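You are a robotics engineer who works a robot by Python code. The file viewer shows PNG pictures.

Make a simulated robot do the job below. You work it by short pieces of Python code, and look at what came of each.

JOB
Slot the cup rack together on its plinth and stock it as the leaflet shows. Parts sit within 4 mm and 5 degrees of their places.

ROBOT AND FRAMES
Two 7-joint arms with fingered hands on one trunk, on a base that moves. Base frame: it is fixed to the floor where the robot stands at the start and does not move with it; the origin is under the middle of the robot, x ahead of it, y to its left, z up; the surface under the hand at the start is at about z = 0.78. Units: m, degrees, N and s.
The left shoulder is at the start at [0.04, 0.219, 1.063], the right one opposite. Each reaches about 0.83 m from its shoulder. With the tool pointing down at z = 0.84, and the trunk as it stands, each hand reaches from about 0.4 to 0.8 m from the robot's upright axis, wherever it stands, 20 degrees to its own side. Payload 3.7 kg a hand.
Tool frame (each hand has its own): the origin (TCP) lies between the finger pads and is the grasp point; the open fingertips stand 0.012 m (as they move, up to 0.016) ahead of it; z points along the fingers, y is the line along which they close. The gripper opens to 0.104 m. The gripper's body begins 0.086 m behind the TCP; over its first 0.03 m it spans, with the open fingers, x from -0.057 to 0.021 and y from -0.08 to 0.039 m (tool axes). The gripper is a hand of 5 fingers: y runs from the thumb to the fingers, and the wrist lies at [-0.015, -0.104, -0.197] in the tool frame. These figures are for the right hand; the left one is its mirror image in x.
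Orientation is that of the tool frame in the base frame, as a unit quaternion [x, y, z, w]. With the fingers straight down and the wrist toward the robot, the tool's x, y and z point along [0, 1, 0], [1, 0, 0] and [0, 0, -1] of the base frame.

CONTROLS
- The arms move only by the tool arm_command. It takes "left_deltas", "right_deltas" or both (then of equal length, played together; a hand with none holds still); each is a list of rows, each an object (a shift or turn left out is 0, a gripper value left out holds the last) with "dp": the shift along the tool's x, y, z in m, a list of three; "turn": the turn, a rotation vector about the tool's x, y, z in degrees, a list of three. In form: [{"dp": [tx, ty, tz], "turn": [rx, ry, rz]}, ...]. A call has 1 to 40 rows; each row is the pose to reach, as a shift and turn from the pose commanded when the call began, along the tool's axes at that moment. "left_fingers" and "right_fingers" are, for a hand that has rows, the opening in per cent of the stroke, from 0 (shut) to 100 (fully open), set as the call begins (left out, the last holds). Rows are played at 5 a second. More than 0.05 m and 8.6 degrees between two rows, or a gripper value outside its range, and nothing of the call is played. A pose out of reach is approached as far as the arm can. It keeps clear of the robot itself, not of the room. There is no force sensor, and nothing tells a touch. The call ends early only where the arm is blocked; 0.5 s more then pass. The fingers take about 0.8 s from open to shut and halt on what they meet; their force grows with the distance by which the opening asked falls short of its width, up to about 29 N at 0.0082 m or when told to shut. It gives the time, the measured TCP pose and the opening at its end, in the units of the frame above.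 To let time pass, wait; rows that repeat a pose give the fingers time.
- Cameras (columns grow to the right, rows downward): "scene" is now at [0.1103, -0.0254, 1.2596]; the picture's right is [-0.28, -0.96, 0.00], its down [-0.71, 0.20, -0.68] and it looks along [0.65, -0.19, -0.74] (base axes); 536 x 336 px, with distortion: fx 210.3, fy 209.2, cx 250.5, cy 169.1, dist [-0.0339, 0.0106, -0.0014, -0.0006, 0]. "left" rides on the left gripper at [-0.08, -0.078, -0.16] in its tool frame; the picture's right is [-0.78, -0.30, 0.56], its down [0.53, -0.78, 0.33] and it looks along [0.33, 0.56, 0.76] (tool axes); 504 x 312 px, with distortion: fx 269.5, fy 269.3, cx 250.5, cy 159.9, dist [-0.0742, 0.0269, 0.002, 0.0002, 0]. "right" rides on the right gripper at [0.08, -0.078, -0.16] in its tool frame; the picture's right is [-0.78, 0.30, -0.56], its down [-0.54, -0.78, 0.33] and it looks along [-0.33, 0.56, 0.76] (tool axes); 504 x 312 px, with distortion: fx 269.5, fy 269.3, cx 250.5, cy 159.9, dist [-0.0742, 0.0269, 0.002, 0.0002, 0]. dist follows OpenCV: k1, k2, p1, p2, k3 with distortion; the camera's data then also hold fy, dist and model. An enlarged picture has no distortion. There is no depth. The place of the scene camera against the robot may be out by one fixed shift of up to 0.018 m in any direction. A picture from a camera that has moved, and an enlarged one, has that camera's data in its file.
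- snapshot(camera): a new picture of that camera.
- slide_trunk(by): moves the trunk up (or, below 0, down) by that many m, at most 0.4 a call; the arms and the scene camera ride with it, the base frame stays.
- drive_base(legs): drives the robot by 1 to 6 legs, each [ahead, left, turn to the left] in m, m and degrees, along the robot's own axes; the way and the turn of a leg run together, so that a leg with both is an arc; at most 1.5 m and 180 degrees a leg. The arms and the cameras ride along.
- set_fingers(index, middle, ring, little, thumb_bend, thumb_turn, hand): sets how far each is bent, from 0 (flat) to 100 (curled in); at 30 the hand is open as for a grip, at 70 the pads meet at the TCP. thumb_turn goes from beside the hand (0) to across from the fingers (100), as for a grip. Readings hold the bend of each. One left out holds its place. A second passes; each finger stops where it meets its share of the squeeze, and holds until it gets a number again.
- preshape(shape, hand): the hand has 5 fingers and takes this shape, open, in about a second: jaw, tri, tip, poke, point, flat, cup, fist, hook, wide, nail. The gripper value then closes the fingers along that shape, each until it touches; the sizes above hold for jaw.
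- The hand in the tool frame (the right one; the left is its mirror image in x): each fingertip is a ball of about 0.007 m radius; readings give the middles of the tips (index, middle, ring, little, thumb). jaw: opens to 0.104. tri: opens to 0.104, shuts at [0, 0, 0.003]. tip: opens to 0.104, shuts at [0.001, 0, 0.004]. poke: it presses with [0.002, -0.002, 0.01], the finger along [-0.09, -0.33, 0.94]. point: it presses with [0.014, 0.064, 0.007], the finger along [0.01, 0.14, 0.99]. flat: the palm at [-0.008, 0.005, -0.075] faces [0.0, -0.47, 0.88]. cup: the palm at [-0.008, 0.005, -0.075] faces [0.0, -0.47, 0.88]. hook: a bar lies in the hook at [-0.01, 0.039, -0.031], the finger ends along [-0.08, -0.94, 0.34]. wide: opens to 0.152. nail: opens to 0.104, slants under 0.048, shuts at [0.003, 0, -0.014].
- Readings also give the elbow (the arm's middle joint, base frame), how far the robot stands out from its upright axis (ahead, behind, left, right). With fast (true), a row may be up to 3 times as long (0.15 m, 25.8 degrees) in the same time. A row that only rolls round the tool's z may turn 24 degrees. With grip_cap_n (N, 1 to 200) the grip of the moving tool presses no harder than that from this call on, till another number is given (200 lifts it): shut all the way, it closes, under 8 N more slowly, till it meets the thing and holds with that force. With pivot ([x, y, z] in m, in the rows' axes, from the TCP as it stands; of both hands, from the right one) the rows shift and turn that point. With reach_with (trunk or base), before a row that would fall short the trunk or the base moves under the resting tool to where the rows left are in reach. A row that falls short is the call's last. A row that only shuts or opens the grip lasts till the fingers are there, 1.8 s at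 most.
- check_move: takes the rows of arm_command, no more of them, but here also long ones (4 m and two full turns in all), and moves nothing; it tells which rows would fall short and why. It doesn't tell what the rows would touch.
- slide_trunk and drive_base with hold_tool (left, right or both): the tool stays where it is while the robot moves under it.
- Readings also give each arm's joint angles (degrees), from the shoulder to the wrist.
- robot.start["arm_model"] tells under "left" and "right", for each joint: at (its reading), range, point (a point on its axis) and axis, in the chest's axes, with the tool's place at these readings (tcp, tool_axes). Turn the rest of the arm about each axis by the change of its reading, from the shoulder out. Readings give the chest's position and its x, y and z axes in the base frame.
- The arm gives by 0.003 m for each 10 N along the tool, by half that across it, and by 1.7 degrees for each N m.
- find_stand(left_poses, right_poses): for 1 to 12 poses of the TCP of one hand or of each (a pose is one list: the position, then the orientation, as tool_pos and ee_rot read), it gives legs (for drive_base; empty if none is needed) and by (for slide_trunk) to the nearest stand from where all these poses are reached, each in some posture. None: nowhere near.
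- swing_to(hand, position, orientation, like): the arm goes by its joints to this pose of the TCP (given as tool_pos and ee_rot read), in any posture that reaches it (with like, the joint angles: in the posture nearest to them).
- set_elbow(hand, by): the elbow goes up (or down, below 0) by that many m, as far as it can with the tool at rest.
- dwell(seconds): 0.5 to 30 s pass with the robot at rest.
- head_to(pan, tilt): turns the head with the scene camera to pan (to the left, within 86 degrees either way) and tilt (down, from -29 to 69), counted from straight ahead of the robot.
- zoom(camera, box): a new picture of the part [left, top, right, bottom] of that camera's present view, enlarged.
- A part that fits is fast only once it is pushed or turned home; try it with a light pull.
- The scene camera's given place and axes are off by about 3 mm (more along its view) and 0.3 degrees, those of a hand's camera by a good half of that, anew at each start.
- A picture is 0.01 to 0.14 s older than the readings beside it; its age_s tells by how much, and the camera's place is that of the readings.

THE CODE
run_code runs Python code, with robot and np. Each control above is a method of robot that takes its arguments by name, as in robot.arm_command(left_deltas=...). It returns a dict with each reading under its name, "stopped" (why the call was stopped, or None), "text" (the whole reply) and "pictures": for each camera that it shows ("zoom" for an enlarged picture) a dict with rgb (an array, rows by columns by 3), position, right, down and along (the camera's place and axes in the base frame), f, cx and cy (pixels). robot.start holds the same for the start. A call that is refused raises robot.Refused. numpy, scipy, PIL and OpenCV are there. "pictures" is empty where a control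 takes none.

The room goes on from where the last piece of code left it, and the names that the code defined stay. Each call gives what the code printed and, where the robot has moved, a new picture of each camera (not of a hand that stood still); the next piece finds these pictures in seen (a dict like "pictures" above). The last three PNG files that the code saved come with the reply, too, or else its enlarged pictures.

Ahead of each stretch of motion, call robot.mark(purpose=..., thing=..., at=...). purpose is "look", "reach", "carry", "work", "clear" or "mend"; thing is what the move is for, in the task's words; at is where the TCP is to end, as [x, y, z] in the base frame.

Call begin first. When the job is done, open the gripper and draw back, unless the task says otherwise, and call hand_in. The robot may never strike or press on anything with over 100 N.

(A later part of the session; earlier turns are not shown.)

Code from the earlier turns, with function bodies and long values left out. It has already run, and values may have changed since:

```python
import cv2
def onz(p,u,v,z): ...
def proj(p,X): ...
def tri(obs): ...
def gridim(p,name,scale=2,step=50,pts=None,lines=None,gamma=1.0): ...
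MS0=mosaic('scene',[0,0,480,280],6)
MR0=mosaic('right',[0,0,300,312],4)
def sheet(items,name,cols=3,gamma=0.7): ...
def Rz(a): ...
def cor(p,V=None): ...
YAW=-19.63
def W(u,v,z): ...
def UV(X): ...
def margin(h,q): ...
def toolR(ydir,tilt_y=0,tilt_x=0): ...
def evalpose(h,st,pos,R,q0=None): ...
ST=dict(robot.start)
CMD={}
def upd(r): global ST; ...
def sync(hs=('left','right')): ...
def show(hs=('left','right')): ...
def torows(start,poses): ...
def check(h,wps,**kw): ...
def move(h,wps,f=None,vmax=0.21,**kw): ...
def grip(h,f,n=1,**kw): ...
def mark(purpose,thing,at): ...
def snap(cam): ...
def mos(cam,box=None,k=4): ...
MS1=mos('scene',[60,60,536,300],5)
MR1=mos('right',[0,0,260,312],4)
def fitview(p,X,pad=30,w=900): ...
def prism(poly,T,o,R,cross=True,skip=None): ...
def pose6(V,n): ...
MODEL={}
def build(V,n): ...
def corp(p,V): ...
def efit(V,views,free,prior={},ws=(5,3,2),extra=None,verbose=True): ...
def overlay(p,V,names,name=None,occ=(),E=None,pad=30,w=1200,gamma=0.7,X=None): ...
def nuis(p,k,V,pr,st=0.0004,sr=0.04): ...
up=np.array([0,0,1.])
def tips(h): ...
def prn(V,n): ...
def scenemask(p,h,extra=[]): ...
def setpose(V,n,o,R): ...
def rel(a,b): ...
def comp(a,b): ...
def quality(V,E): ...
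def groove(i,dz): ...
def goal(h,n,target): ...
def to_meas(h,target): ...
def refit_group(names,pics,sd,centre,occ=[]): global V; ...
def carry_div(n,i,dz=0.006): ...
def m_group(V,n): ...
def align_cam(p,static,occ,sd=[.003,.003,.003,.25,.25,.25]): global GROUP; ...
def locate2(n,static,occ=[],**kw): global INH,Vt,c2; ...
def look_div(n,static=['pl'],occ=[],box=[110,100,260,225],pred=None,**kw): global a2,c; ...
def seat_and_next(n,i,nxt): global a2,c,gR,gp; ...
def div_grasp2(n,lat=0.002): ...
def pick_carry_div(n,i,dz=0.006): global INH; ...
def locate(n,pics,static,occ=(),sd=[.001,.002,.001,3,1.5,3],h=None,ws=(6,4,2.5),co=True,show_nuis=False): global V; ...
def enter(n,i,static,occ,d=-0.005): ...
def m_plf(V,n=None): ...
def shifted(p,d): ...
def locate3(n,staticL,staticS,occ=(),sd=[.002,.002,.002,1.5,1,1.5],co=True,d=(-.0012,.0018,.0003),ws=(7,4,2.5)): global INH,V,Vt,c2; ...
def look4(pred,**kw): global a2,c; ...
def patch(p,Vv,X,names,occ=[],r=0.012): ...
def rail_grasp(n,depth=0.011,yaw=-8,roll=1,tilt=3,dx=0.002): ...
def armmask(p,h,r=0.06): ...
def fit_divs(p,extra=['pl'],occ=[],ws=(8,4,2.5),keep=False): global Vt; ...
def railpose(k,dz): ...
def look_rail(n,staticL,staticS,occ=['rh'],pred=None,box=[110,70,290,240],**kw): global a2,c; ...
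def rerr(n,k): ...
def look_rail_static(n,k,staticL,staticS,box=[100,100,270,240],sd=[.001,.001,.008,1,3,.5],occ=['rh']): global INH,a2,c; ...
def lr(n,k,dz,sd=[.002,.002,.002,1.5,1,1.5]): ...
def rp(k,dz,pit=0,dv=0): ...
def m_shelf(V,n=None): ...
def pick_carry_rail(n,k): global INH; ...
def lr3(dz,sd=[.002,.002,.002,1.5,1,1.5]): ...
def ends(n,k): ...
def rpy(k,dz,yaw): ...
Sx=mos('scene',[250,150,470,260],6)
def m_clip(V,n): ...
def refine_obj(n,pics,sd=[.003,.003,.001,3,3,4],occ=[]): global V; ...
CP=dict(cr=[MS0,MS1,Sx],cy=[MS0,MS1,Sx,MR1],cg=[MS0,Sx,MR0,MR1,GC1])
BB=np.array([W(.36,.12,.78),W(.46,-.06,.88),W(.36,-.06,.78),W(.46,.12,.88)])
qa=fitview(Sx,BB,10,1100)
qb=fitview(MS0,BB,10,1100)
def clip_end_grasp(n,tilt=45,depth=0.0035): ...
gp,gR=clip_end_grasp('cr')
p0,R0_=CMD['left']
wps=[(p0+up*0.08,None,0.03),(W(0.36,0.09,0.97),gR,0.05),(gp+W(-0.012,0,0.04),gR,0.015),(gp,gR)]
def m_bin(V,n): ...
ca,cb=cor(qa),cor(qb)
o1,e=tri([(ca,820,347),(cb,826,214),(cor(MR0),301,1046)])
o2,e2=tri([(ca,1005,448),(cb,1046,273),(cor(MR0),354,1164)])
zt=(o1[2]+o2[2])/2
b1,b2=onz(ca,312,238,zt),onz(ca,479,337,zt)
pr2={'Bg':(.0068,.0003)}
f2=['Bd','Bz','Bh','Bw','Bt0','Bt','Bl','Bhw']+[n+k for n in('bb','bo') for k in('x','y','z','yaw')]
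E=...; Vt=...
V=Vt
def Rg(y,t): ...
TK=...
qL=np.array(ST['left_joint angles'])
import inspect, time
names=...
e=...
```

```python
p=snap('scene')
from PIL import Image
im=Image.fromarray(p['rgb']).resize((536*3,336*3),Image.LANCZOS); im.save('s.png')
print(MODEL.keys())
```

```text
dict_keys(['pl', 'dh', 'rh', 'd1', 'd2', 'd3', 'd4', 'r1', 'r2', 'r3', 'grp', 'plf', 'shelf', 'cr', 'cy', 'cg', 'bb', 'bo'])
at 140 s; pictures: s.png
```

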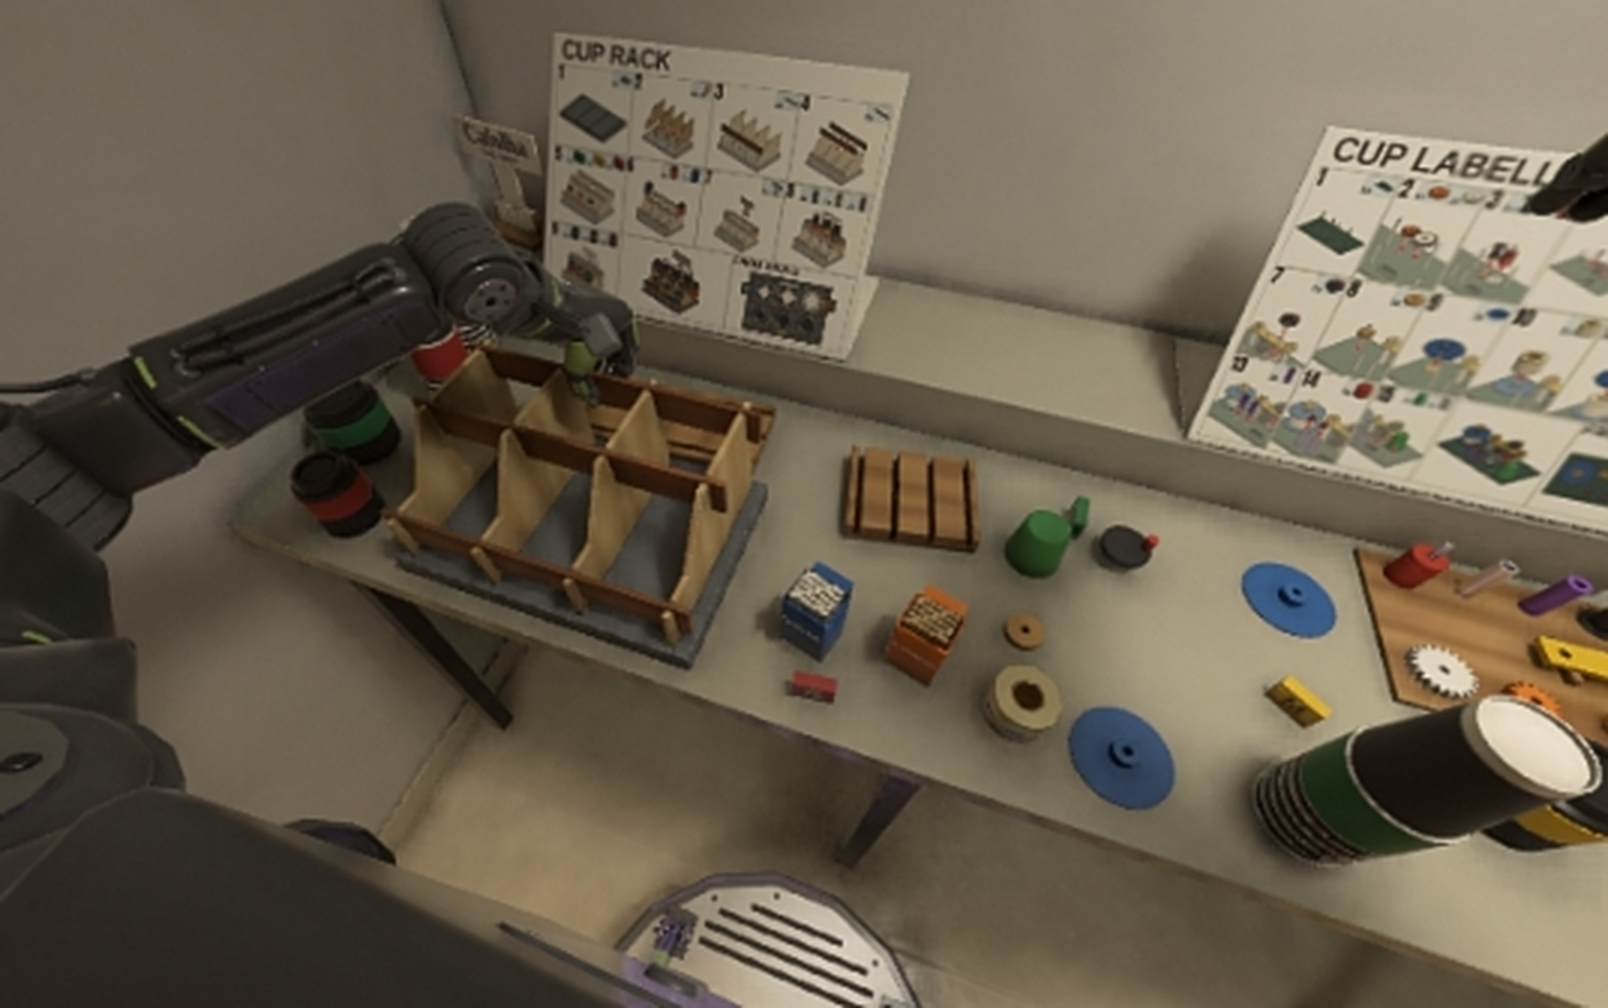

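```python
def stand_now():
    x,y,h=ST['robot x, y, heading']; b=UV([x,y,0]); return (b[0],b[1],h-YAW,ST['chest position'][2]-1.0612)
print(ST['robot x, y, heading'],stand_now(),ST['trunk travel left (down, up)'])
def mapstand(st,pose):
    s0=stand_now()
    A=(W(s0[0],s0[1],s0[3]),Rz(YAW+s0[2])); B=(W(st[0],st[1],st[3]),Rz(YAW+st[2]))
    return comp(A,rel(B,pose))
def check_at(h,st,poses,pre=[]):
    ps=list(pre)+[mapstand(st,p) for p in poses]
    r=robot.check_move(**{h+'_deltas':torows(CMD[h],ps)}); return r
RAILU=0.3408; CLIPV={'cr':0.4437,'cy':0.3435,'cg':0.2433}
def clip_chain(n,tilt):
    g=clip_end_grasp(n,tilt,0.006); pR=toolR(-90,tilt); p=W(RAILU,CLIPV[n],0.868)
    return [(g[0]+up*0.06,g[1]),g,(g[0]+up*0.11,g[1]),(p+up*0.045,pR),(p,pR),(p+up*0.04,pR)]
pre=[(CMD['left'][0]+up*0.08,CMD['left'][1])]
t0=time.time()
for st in [(-0.08,-0.1,0,.12),(-0.04,-0.12,0,.12),(-0.04,-0.18,0,.12),(-0.1,0,0,.12)]:
    r=check_at('left',st,clip_chain('cr',40),pre); print(st,r['text'][:400])
print(time.time()-t0, r.keys())
```

```text
[-0.0013, 0.0007, -19.8] (np.float64(-0.001459607534829106), np.float64(0.00022258895810461883), -0.1700000000000017, 0.1169) [-0.416, 0.056]
(-0.08, -0.1, 0, 0.12) every row is in reach
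left fingertips at the last pose, as now bent (base frame): [[0.57, 0.354, 0.896], [0.583, 0.349, 0.907], [0.593, 0.346, 0.921], [0.595, 0.343, 0.939], [0.587, 0.387, 0.901]]
(-0.04, -0.12, 0, 0.12) every row is in reach
left fingertips at the last pose, as now bent (base frame): [[0.54, 0.386, 0.896], [0.552, 0.382, 0.907], [0.562, 0.378, 0.921], [0.564, 0.375, 0.939], [0.556, 0.42, 0.901]]
(-0.04, -0.18, 0, 0.12) every row is in reach
left fingertips at the last pose, as now bent (base frame): [[0.56, 0.442, 0.896], [0.572, 0.438, 0.907], [0.582, 0.435, 0.921], [0.584, 0.432, 0.939], [0.576, 0.476, 0.901]]
(-0.1, 0, 0, 0.12) every row is in reach
left fingertips at the last pose, as now bent (base frame): [[0.555, 0.253, 0.897], [0.568, 0.248, 0.908], [0.578, 0.245, 0.922], [0.58, 0.242, 0.94], [0.572, 0.286, 0.901]]
0.9159462451934814 dict_keys(['stopped', 'text', 'every row is in reach', 'left fingertips at the last pose, as now bent (base frame)', 'pictures'])
at 140 s; pictures: scene
```

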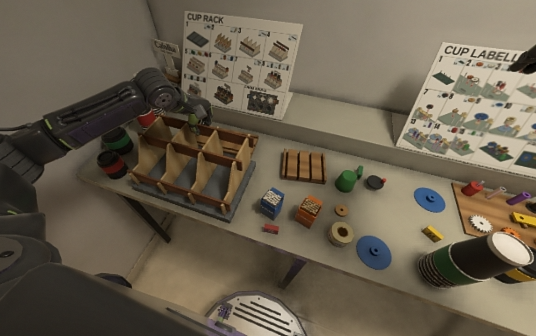

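```python
def green_chain(tilt=18):
    o,R=pose6(V,'cg'); gR=toolR(V['cgyaw']-YAW,tilt); g=(o-up*0.008,gR)
    pR=toolR(0,tilt); p=W(RAILU,CLIPV['cg'],0.858)
    return [(g[0]+up*0.06,gR),g,(g[0]+up*0.14,gR),(p+up*0.045,pR),(p,pR),(p+up*0.04,pR)]
def short(r): 
    t=r['text']; return 'OK' if 'every row is in reach' in t else t.split('\n')[0][:150]
for st in [(-0.04,-0.14,0,.12),(-0.04,-0.18,0,.12),(-0.02,-0.18,0,.12),(-0.02,-0.22,0,.12),(-0.05,-0.22,0,.12),(-0.04,-0.18,-10,.12),(-0.04,-0.18,0,.07)]:
    print(st)
    for nm,ch in [('r',clip_chain('cr',40)),('y',clip_chain('cy',40)),('g',green_chain())]:
        print('   ',nm,short(check_at('left',st,ch,pre)))
```

```text
(-0.04, -0.14, 0, 0.12)
    r OK
    y OK
    g left hand would fall short: row 2, 3, 4 (row 2: the arm is stretched; short by 0.006 m and 1.0 degrees; another posture of the arm reaches the last po
(-0.04, -0.18, 0, 0.12)
    r OK
    y OK
    g left hand would fall short: row 3 (row 3: the arm is stretched; short by 0.045 m and 0.0 degrees; another posture of the arm reaches the last pose; wi
(-0.02, -0.18, 0, 0.12)
    r OK
    y OK
    g OK
(-0.02, -0.22, 0, 0.12)
    r OK
    y OK
    g OK
(-0.05, -0.22, 0, 0.12)
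    r OK
    y OK
    g left hand would fall short: row 3, 4 (row 3: the arm is stretched; short by 0.055 m and 1.0 degrees; another posture of the arm reaches the last pose;
(-0.04, -0.18, -10, 0.12)
    r OK
    y OK
    g OK
(-0.04, -0.18, 0, 0.07)
    r OK
    y OK
    g OK
at 140 s; pictures: scene
```

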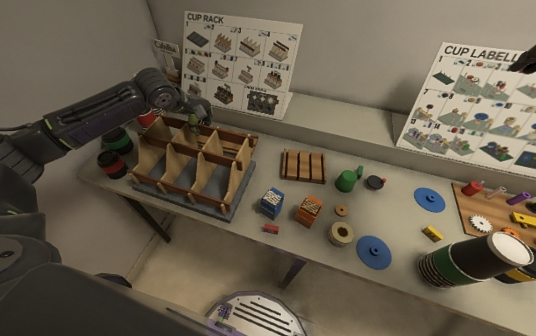

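```python
st=(-0.02,-0.19,0,.1169)
for t in (0,10,20,30):
    print(t,'r',short(check_at('left',st,clip_chain('cr',t),pre)),'| y',short(check_at('left',st,clip_chain('cy',t),pre)))
for t in (0,10,20,30,40):
  for n in ('cr','cy'):
    ch=clip_chain(n,t); q=None; o=[]
    for P in (ch[1],ch[4]):
        q,e,el=evalpose('left',st,P[0],P[1],np.array(ST['left_joint angles']) if q is None else q); o.append((q.round(0).tolist(),round(e,3),el.round(2).tolist()))
    print(t,n,o)
p0,R0=CMD['left']
gR=clip_end_grasp('cr',35)[1]
wps=[(p0+up*0.075,None,0.03,0.12),(W(0.37,0.27,0.99),gR)]
check('left',wps)
```

```text
0 r left hand would fall short: row 5, 6, 7 (row 5: joint 6 at its end (1 is at the shoulder); short by 0.009 m and 0.0 degrees; no clear posture reaches  | y left hand would fall short: row 2, 3, 4 (row 2: joint 2 at its end (1 is at the shoulder); short by 0.02 m and 4.0 degrees; another posture of the arm
10 r OK | y OK
20 r OK | y OK
30 r OK | y OK
0 cr [([36.0, 68.0, -59.0, 108.0, 99.0, -54.0, -60.0], np.float64(0.0), [0.11, 0.32, 1.08]), ([69.0, 57.0, -40.0, 5.0, 78.0, -112.0, -143.0], np.float64(0.02), [0.19, 0.29, 1.13])]
0 cy [([71.0, -22.0, -90.0, 17.0, 116.0, -74.0, -98.0], np.float64(0.032), [0.29, -0.11, 1.09]), ([67.0, 78.0, -84.0, 59.0, 129.0, -88.0, -115.0], np.float64(0.0), [0.1, 0.34, 1.15])]
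10 cr [([34.0, 73.0, -61.0, 115.0, 91.0, -42.0, -60.0], np.float64(0.0), [0.09, 0.33, 1.09]), ([65.0, 61.0, -52.0, 8.0, 101.0, -106.0, -147.0], np.float64(0.0), [0.18, 0.3, 1.12])]
10 cy [([70.0, -22.0, -90.0, 16.0, 117.0, -69.0, -105.0], np.float64(0.005), [0.29, -0.11, 1.08]), ([64.0, 85.0, -84.0, 68.0, 134.0, -78.0, -122.0], np.float64(0.0), [0.06, 0.34, 1.16])]
20 cr [([32.0, 77.0, -66.0, 121.0, 79.0, -29.0, -55.0], np.float64(0.0), [0.07, 0.33, 1.11]), ([46.0, 74.0, -51.0, 32.0, 126.0, -95.0, -144.0], np.float64(0.0), [0.1, 0.33, 1.12])]
20 cy [([64.0, -10.0, -79.0, 41.0, 100.0, -59.0, -98.0], np.float64(0.0), [0.3, -0.04, 1.05]), ([48.0, 90.0, -73.0, 74.0, 142.0, -69.0, -132.0], np.float64(0.0), [0.04, 0.35, 1.17])]
30 cr [([30.0, 80.0, -70.0, 124.0, 55.0, -18.0, -41.0], np.float64(0.0), [0.06, 0.34, 1.12]), ([30.0, 80.0, -44.0, 41.0, 140.0, -86.0, -152.0], np.float64(0.0), [0.07, 0.34, 1.12])]
30 cy [([61.0, -2.0, -80.0, 55.0, 97.0, -49.0, -97.0], np.float64(0.0), [0.3, -0.0, 1.03]), ([62.0, 94.0, -91.0, 78.0, 152.0, -61.0, -146.0], np.float64(0.0), [0.01, 0.35, 1.18])]
40 cr [([18.0, 80.0, -65.0, 127.0, 9.0, -13.0, -6.0], np.float64(0.0), [0.05, 0.34, 1.11]), ([19.0, 84.0, -46.0, 45.0, -21.0, 79.0, 15.0], np.float64(0.0), [0.05, 0.34, 1.14])]
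40 cy [([61.0, 4.0, -87.0, 64.0, 100.0, -35.0, -101.0], np.float64(0.0), [0.3, 0.03, 1.03]), ([97.0, 99.0, -125.0, 81.0, 154.0, -57.0, -156.0], np.float64(0.0), [-0.01, 0.34, 1.16])]
17 every row is in reach
left fingertips at the last pose, as now bent (base frame): [[0.433, 0.113, 0.982], [0.446, 0.11, 0.992], [0.457, 0.108, 1.005], [0.461, 0.105, 1.023], [0.445, 0.149, 0.986]]
at 140 s; pictures: scene
```

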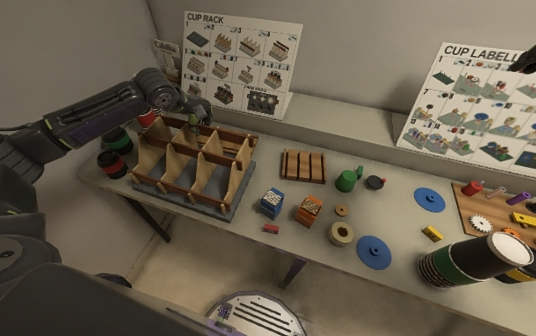

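```python
print(short(check_at('left',(-0.04,-0.11,0,.1169),clip_chain('cr',30),pre)))
p0,R0=CMD['left']
gR=clip_end_grasp('cr',30)[1]
wps=[(p0+up*0.075,None,0.03,0.12),(W(0.375,0.20,0.96),gR)]
r=check('left',wps)
if 'every row' in r['text']:
    mark('clear','back rail',W(0.375,0.20,0.96))
    move('left',wps)
    mark('reach','red clip',W(0.335,0.09,0.96))
    r=upd(robot.drive_base(legs=[[-0.038,-0.11,0]])); sync()
    r=upd(robot.preshape(shape='tip',hand='left'))
    show(); print(np.round(ST['left_fingertips'],4), ST['left_bend'])
```

```text
OK
16 every row is in reach
left fingertips at the last pose, as now bent (base frame): [[0.413, 0.046, 0.953], [0.428, 0.043, 0.961], [0.44, 0.04, 0.973], [0.446, 0.037, 0.991], [0.426, 0.081, 0.956]]
left uv [0.3356 0.0898 0.9599] err mm [-0.8  1.2  0.7] deg [-0.04  0.02  0.12] w 0.0955 q [46.2, 80.2, -53.2, 139.7, 72.3, -45.3, -32.2] elb [0.06 0.42 1.14] bend [33.0, 92.0, 93.0, 94.0, 30.0, 98.0]
right uv [ 0.435  -0.3517  1.2092] err mm [-0.1  2.6 -1.5] deg [-0.16 -0.03  0.  ] w 0.1036 q [93.0, 46.4, -46.0, 104.8, -108.9, 112.0, -134.3] elb [ 0.23 -0.55  1.2 ] bend [30.0, 30.0, 30.0, 30.0, 30.0, 97.0]
t 146.4 base [-0.0392 -0.11  ] -0.37 chest [-0.0367 -0.1079  1.1748] out [0.552, 0.335, 0.598, 0.518]
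[[-0.0002  0.0539  0.0044]
 [ 0.0094 -0.0038 -0.045 ]
 [ 0.0253 -0.0073 -0.0507]
 [ 0.0361 -0.0094 -0.0581]
 [ 0.0002 -0.0596  0.0018]] [33.0, 92.0, 93.0, 94.0, 30.0, 98.0]
at 146 s; pictures: scene, right, left
```

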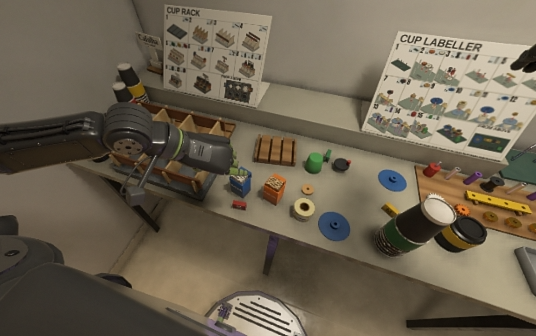

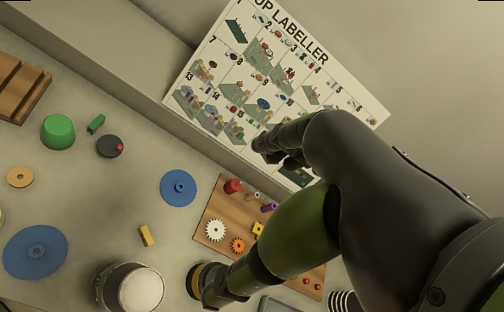

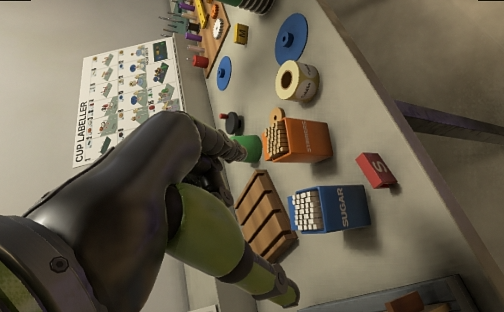

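```python
L5=mos('left',[230,20,430,250],5); S5=mos('scene',[130,110,500,270],5); R5=mos('right',[20,90,260,312],5)
for p,nm in [(L5,'a.png'),(S5,'b.png'),(R5,'c.png')]:
    print(p['rgb'].shape)
overlay(L5,V,['cr','bb','bo','cy'],'a.png'); overlay(S5,V,['cr','bb','bo','cy','cg'],'b.png',w=1500); overlay(R5,V,['cy','cg'],'c.png',pad=200)
```

```text
(1151, 1010, 3)
(798, 1838, 3)
(1116, 1206, 3)
at 147 s; pictures: a.png, b.png, c.png
```

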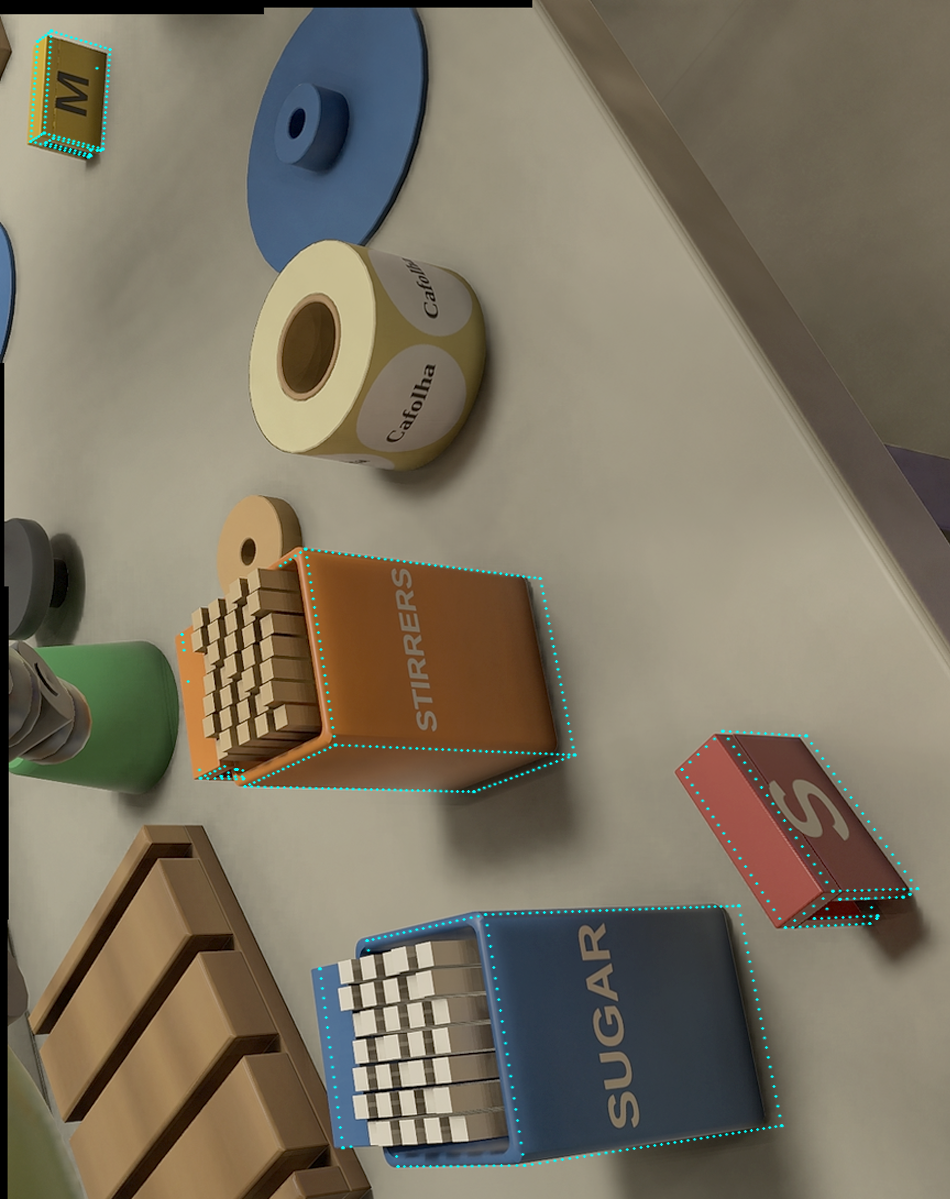

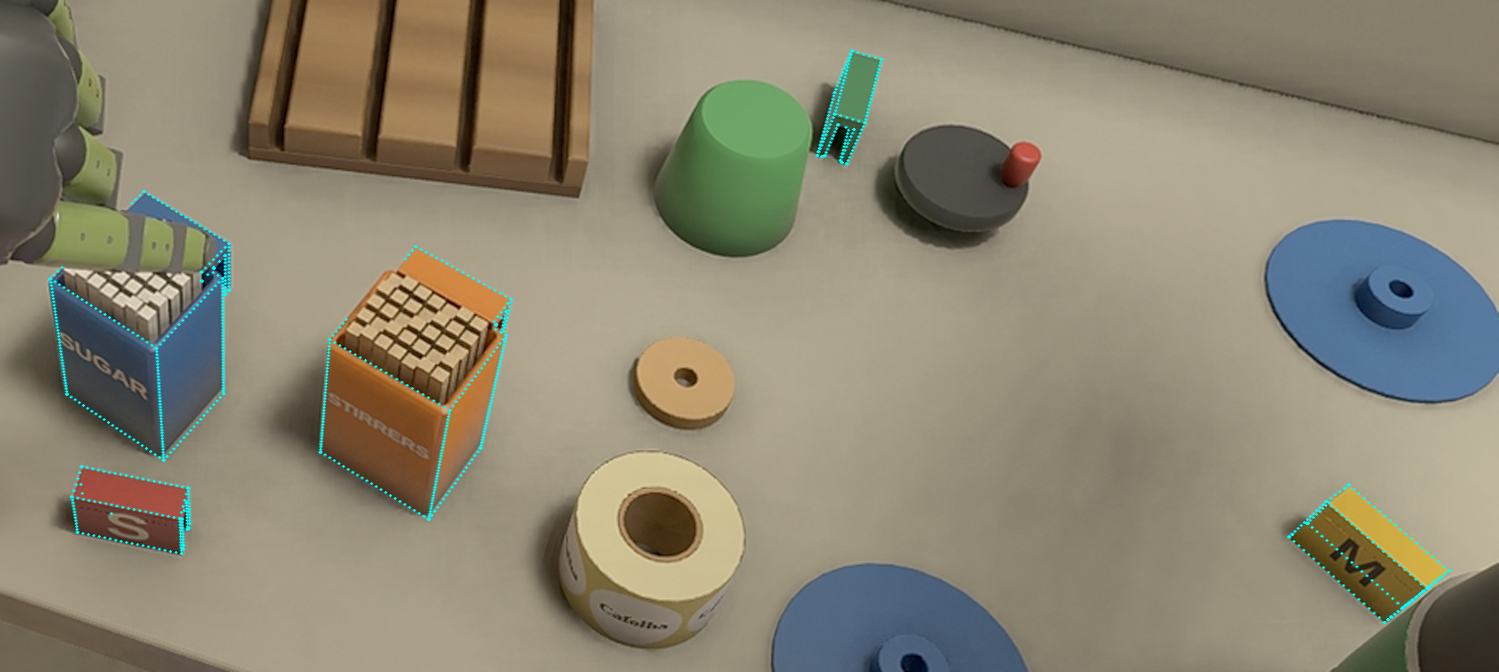

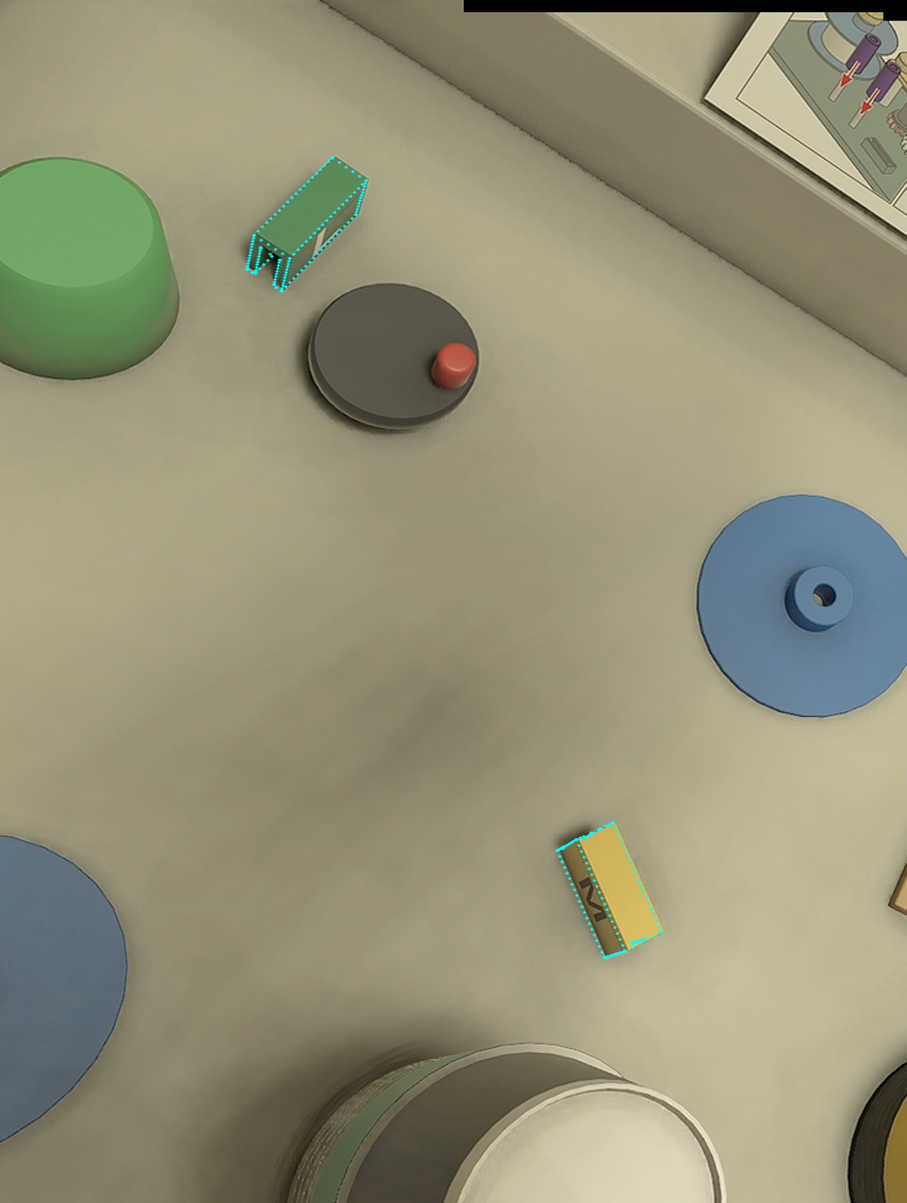

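```python
o,R=pose6(V,'cg'); X=np.array([o+[dx,dy,dz] for dx in(-.03,.03) for dy in (-.03,.03) for dz in (-.03,.005)])
its=[]
for nm in ['R5','GC1','Sx','MR0','MR1','ML1','MS0']:
    p=globals()[nm]
    try:
        its.append(fitview(cor(p),X,0,450)); print(nm,UV(cor(p)['position']).round(2))
    except Exception as e: print(nm,'x')
sheet(its,'a.png',4)
```

```text
R5 [ 0.36 -0.27  1.37]
GC1 [0.53 0.05 1.09]
Sx [0.11 0.03 1.36]
MR0 [ 0.43 -0.02  1.25]
MR1 [ 0.4  -0.16  1.37]
ML1 x
MS0 [0.12 0.01 1.25]
at 147 s; pictures: a.png
```

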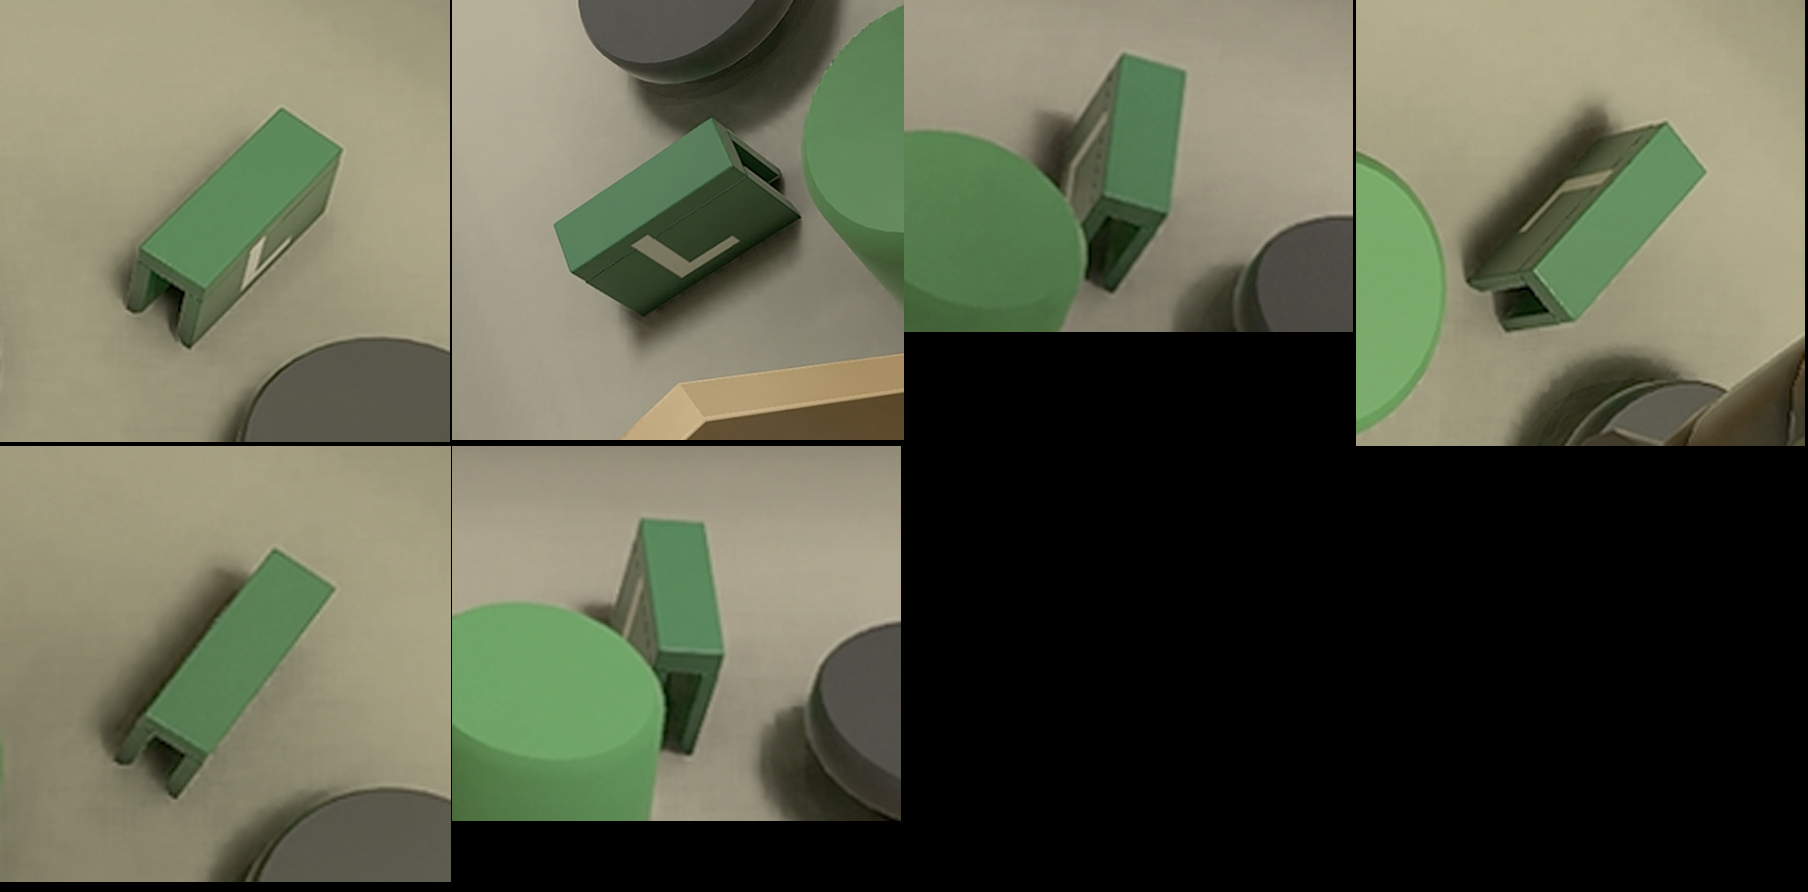

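```python
R5b=mos('right',[0,130,60,260],5)
S5['mask']=[]
scenemask(S5,'left'); 
Vt=dict(V); Vt['Bh']=0.0787; Vt['Bhw']=0.041; pr={}
f=nuis(L5,'L5',Vt,pr,0.0008,0.08)+nuis(S5,'S5',Vt,pr,0.0008,0.08)+nuis(R5,'R5',Vt,pr,0.0008,0.08)
for n in ['cr','cy','cg','bb','bo']: f+=[n+'x',n+'y',n+'yaw']
f+=['Bd','Bw','Bz','Bhw','Bt','Bl']
pr.update({'Bt':(0.0029,0.0005),'Bl':(0.027,0.003)})
views=[(L5,['cr','bb','bo','cy'],[]),(S5,['cr','bb','bo','cy','cg'],[]),(R5,['cy','cg'],[])]
Vt,E=efit(Vt,views,f,pr,ws=(10,7,4,2.5),verbose=False)
print(quality(Vt,E))
for n in ['cr','cy','cg','bb','bo']: prn(V,n);prn(Vt,n)
print({k:round(Vt[k],4) for k in ['Bd','Bw','Bz','Bhw','Bt','Bl']},{k:round(Vt[k],4) for k in Vt if k[:3] in('_L5','_S5','_R5')})
overlay(L5,Vt,['cr','bb','bo'],'a.png',w=1300); overlay(S5,Vt,['cr','bb','bo'],'b.png',w=1100)
```

```text
[('left', 'cr', 97, 0.73), ('left', 'bb', 122, 0.93), ('left', 'bo', 102, 0.61), ('left', 'cy', 53, 0.92), ('scene', 'cr', 29, 0.9), ('scene', 'bb', 47, 0.74), ('scene', 'bo', 56, 0.45), ('scene', 'cy', 40, 0.92), ('scene', 'cg', 23, 0.87), ('right', 'cy', 37, 0.95), ('right', 'cg', 42, 0.86)]
cr [0.34   0.0553 0.8062] yaw 7.1 roll 0.0 pit 0.0
cr [0.3405 0.0548 0.8062] yaw 7.11 roll 0.0 pit 0.0
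cy [ 0.4744 -0.3702  0.8062] yaw -38.06 roll 0.0 pit 0.0
cy [ 0.4753 -0.3707  0.8062] yaw -37.96 roll 0.0 pit 0.0
cg [ 0.6298 -0.1675  0.8062] yaw -93.17 roll 0.0 pit 0.0
cg [ 0.6313 -0.1676  0.8062] yaw -93.08 roll 0.0 pit 0.0
bb [0.4223 0.0674 0.8577] yaw -17.66 roll 0.0 pit 0.0
bb [0.422  0.0669 0.8577] yaw -17.18 roll 0.0 pit 0.0
bo [ 0.4323 -0.0354  0.8576] yaw -16.21 roll 0.0 pit 0.0
bo [ 0.4321 -0.0359  0.8576] yaw -17.55 roll 0.0 pit 0.0
{'Bd': np.float64(0.0433), 'Bw': np.float64(0.0512), 'Bz': np.float64(0.0017), 'Bhw': np.float64(0.0399), 'Bt': np.float64(0.0035), 'Bl': np.float64(0.027)} {'_L5tx': np.float64(0.0011), '_L5ty': np.float64(-0.0002), '_L5tz': np.float64(-0.0), '_L5rx': np.float64(0.0671), '_L5ry': np.float64(0.0069), '_L5rz': np.float64(-0.0155), '_S5tx': np.float64(0.0003), '_S5ty': np.float64(-0.0003), '_S5tz': np.float64(0.0001), '_S5rx': np.float64(0.0461), '_S5ry': np.float64(0.0102), '_S5rz': np.float64(-0.0234), '_R5tx': np.float64(-0.0001), '_R5ty': np.float64(-0.0001), '_R5tz': np.float64(0.0003), '_R5rx': np.float64(0.0155), '_R5ry': np.float64(0.0088), '_R5rz': np.float64(0.0058)}
at 147 s; pictures: a.png, b.png
```

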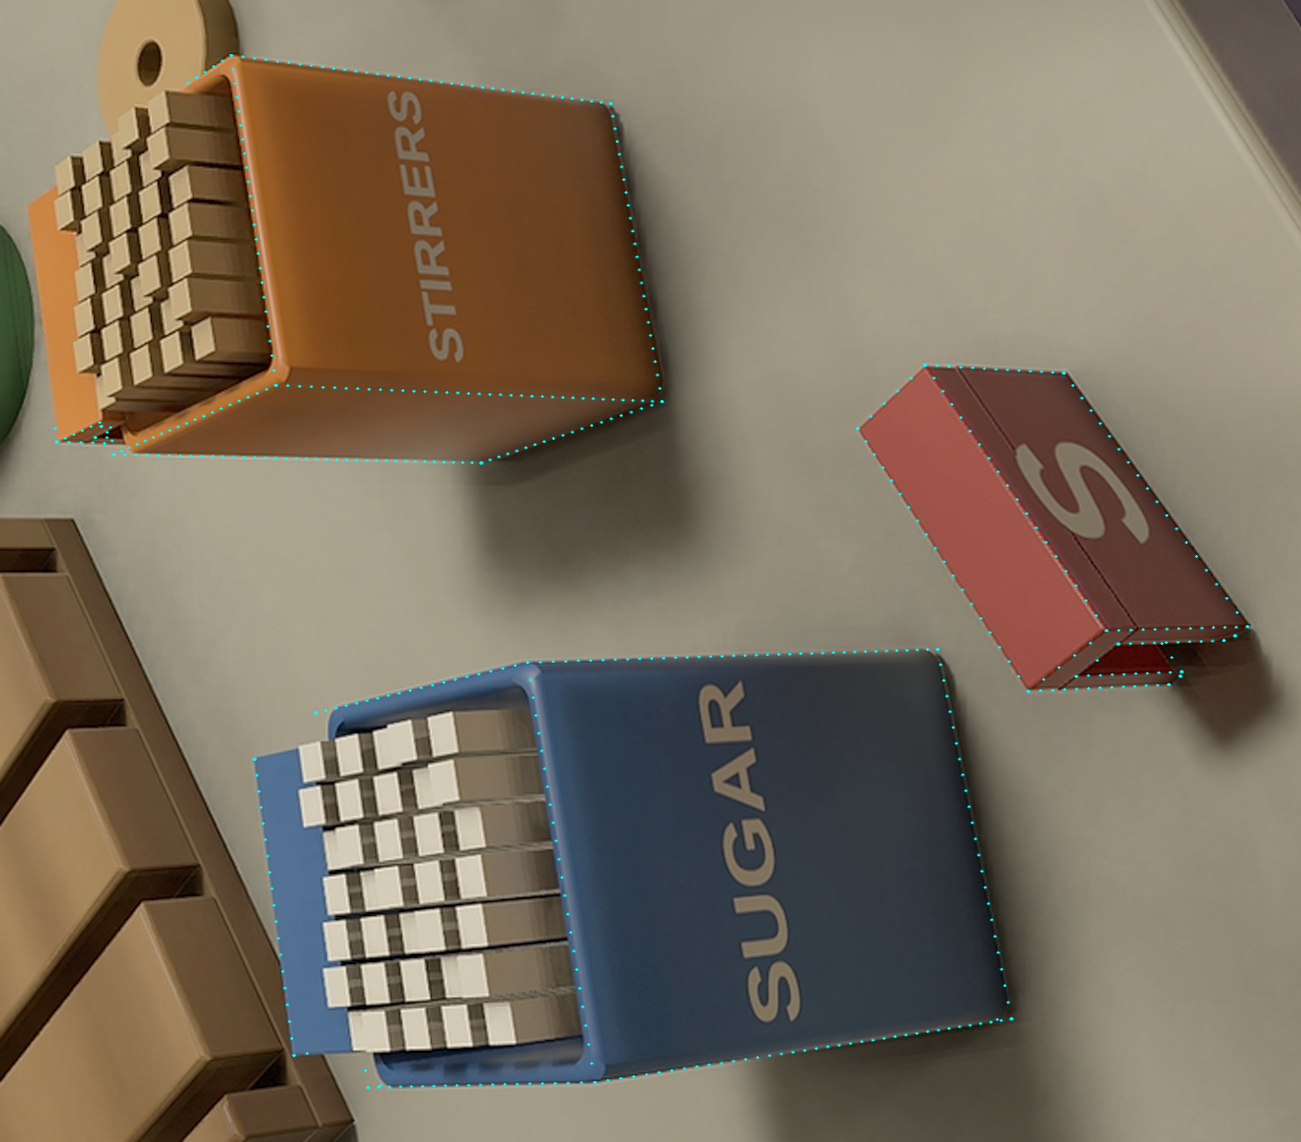

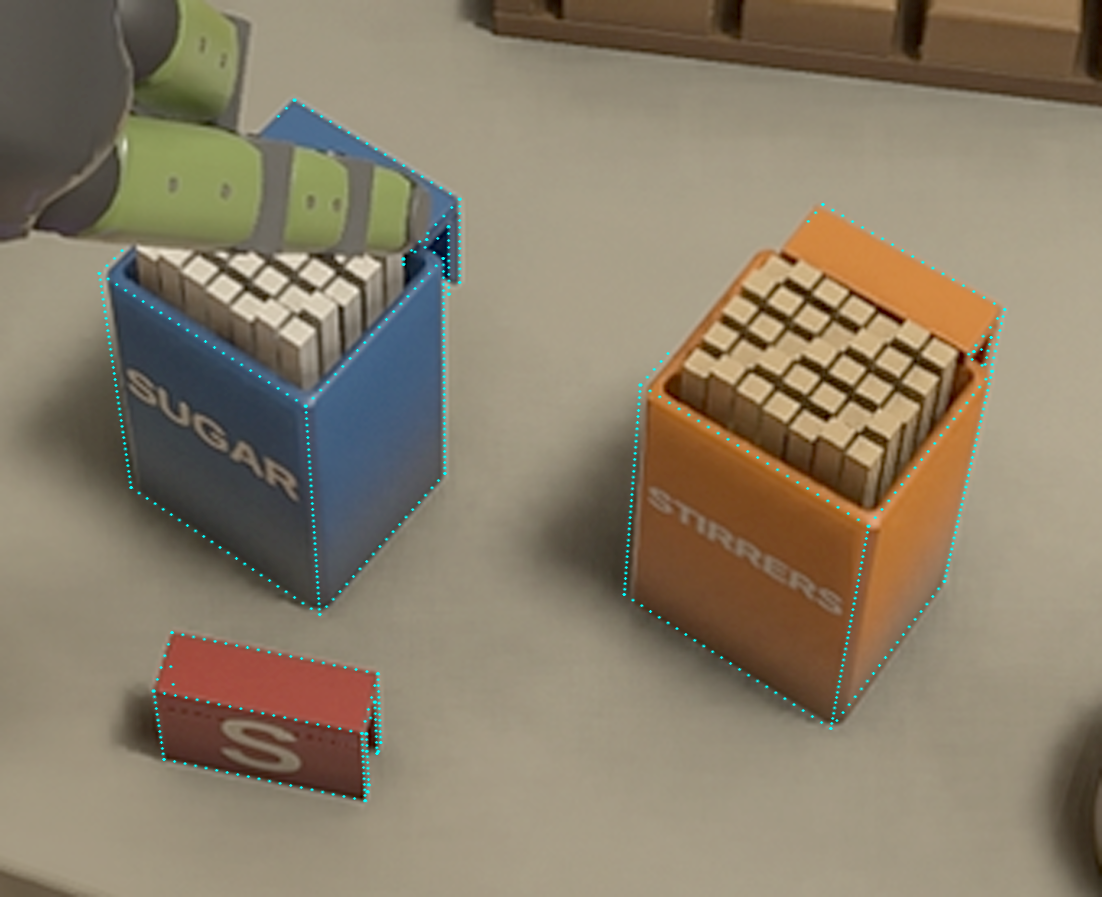

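```python
V.update(Vt)
HAND='left'
o,R=pose6(V,'cr'); gR=toolR(V['cryaw']-YAW-90,30)
gp=o-up*0.005-gR@np.array([0,-0.001,0.007])
wps=[(gp+up*0.03,gR)]
r=check('left',wps+[(gp,gR)])
mark('reach','red clip',gp)
move('left',wps,f=56)
show(['left']); T=np.array(ST['left_fingertips']); print(T[[0,4]])
print('tips in clip frame',((tips('left')[[0,4]]-o)@R*1000).round(1))
```

```text
9 every row is in reach
left fingertips at the last pose, as now bent (base frame): [[0.325, -0.118, 0.805], [0.323, -0.054, 0.852], [0.334, -0.052, 0.865], [0.34, -0.053, 0.877], [0.351, -0.003, 0.806]]
left uv [0.339  0.0563 0.8369] err mm [ 1.9  2.8 -0.4] deg [-0.16  0.02  0.24] w 0.056 q [30.9, 66.8, -61.6, 131.4, 42.4, -38.6, -24.5] elb [0.09 0.4  1.06] bend [48.0, 93.0, 95.0, 96.0, 49.0, 100.0]
t 148.4 base [-0.0392 -0.1101] -0.37 chest [-0.0367 -0.1082  1.1748] out [0.551, 0.335, 0.575, 0.518]
[[-0.0004  0.0363  0.004 ]
 [ 0.0001 -0.0372  0.0032]]
tips in clip frame [[  0.5 -34.7  27.1]
 [  0.2  38.8  27.9]]
at 148 s; pictures: scene, left
```

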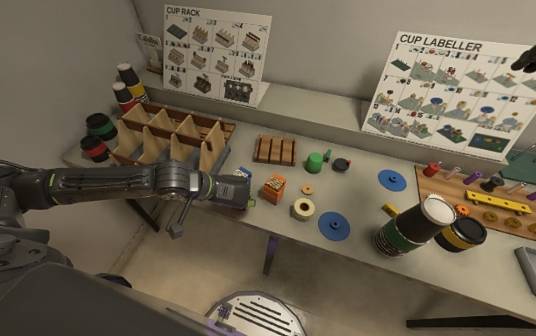

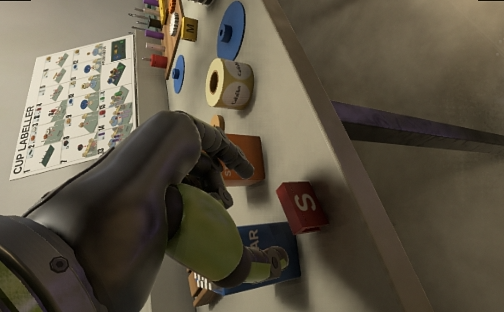

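```python
c=mos('left',[200,130,345,290],4)
def fit_rel(n,c,free=('x','y','z'),ws=(14,8,4,2.5),occ=[]):
    "pose of n in the frame of the present (noisy) readings, from the hand camera alone"
    Vt=dict(V); c.pop('id',None)
    Vt,E=efit(Vt,[(c,[n],occ)],[n+a for a in free],{},ws=ws,verbose=False); print(quality(Vt,E)); prn(Vt,n); return Vt
def drawtips(p,Vt,names,file,h='left',w=1100,which=(0,4),extra=None):
    T=tips(h)[list(which)]; q=corp(p,Vt); X=np.concatenate([build(Vt,n)['A'] for n in names]+[T+d for d in np.r_[np.eye(3),-np.eye(3)]*0.012])
    im=overlay(p,Vt,names,None,X=X,w=w)['rgb']; v=fitview(q,X,30,w)
    for t in T:
        a=proj(v,t)[0]; r=0.007*v['f']/((t-v['position'])@v['along']); cv2.circle(im,(int(a[0]),int(a[1])),int(r),(255,0,255),1,cv2.LINE_AA)
    Image.fromarray(im).save(file)
Vt=fit_rel('cr',c); o,R=pose6(Vt,'cr'); print('tips in clip frame',((tips('left')[[0,4]]-o)@R*1000).round(1))
drawtips(c,Vt,['cr'],'a.png')
```

```text
[('left', 'cr', 108, 0.69)]
cr [0.3403 0.0565 0.8066] yaw 7.11 roll 0.0 pit 0.0
tips in clip frame [[  0.5 -36.3  26.7]
 [  0.2  37.2  27.5]]
at 148 s; pictures: a.png
```

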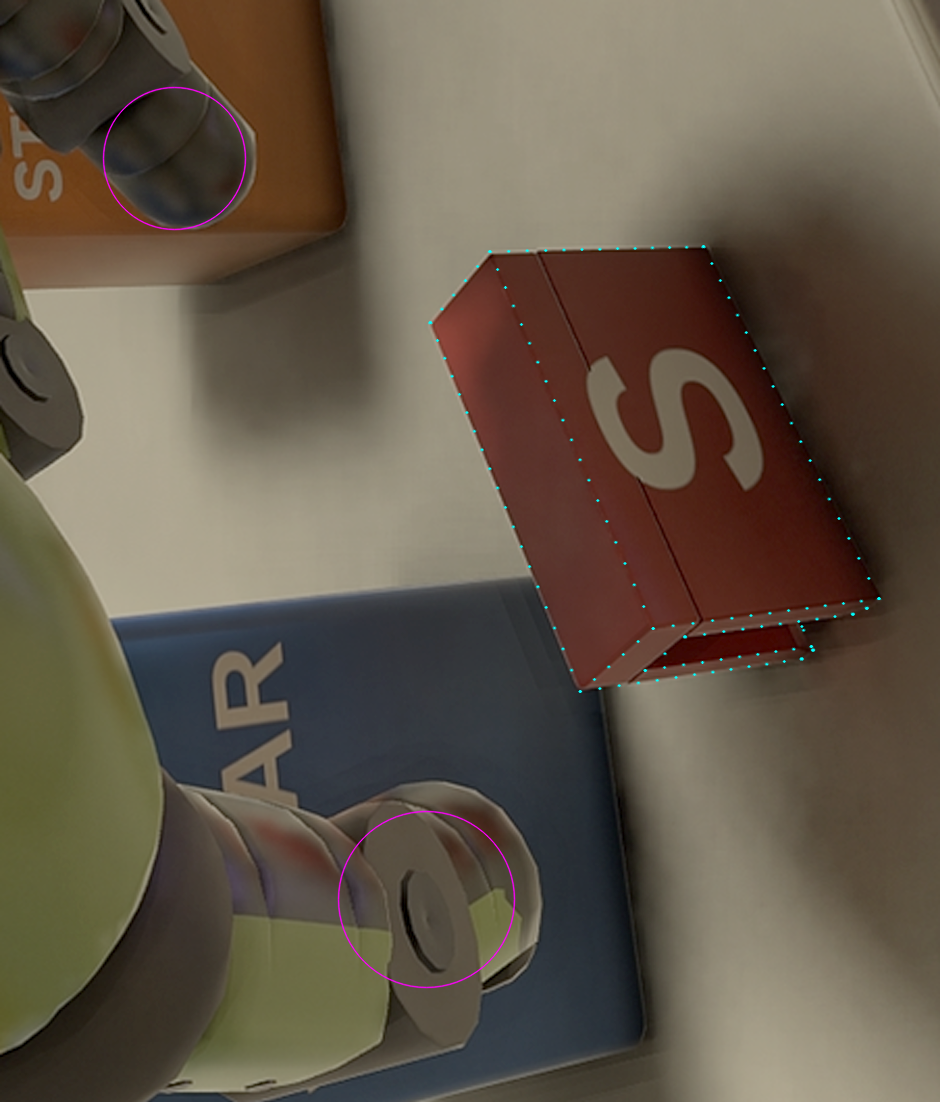

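```python
p,Rc=CMD['left']
move('left',[(p-up*0.0315-R@np.array([0.0003,0.0004,0]),None,0,0.08)])
grip('left',0,grip_cap_n=8)
show(['left']); print(np.array(ST['left_fingertips'])[[0,4]])
c=mos('left',[190,130,320,260],4)
Vt=dict(V); Vt=fit_rel('cr',c,('x','y','z','yaw','roll','pit'))
o,R=pose6(Vt,'cr'); print('tips in clip frame',((tips('left')[[0,4]]-o)@R*1000).round(1))
drawtips(c,Vt,['cr'],'a.png')
```

```text
left uv [0.3378 0.056  0.8054] err mm [ 0.9  3.1 -0.4] deg [-0.08  0.15  0.27] w 0.0351 q [27.3, 64.9, -62.9, 127.7, 38.1, -35.2, -24.8] elb [0.08 0.39 1.04] bend [56.0, 96.0, 98.0, 99.0, 56.0, 100.0]
t 151.3 base [-0.0392 -0.1101] -0.37 chest [-0.0367 -0.1082  1.1748] out [0.551, 0.335, 0.57, 0.518]
[[-0.0001  0.0243  0.0046]
 [ 0.     -0.0254  0.0027]]
[('left', 'cr', 113, 0.84)]
cr [0.3397 0.0565 0.8073] yaw 9.0 roll 0.93 pit 1.64
tips in clip frame [[ -0.3 -24.6  -5.5]
 [  0.2  25.1  -4.7]]
at 151 s; pictures: scene, left, a.png
```

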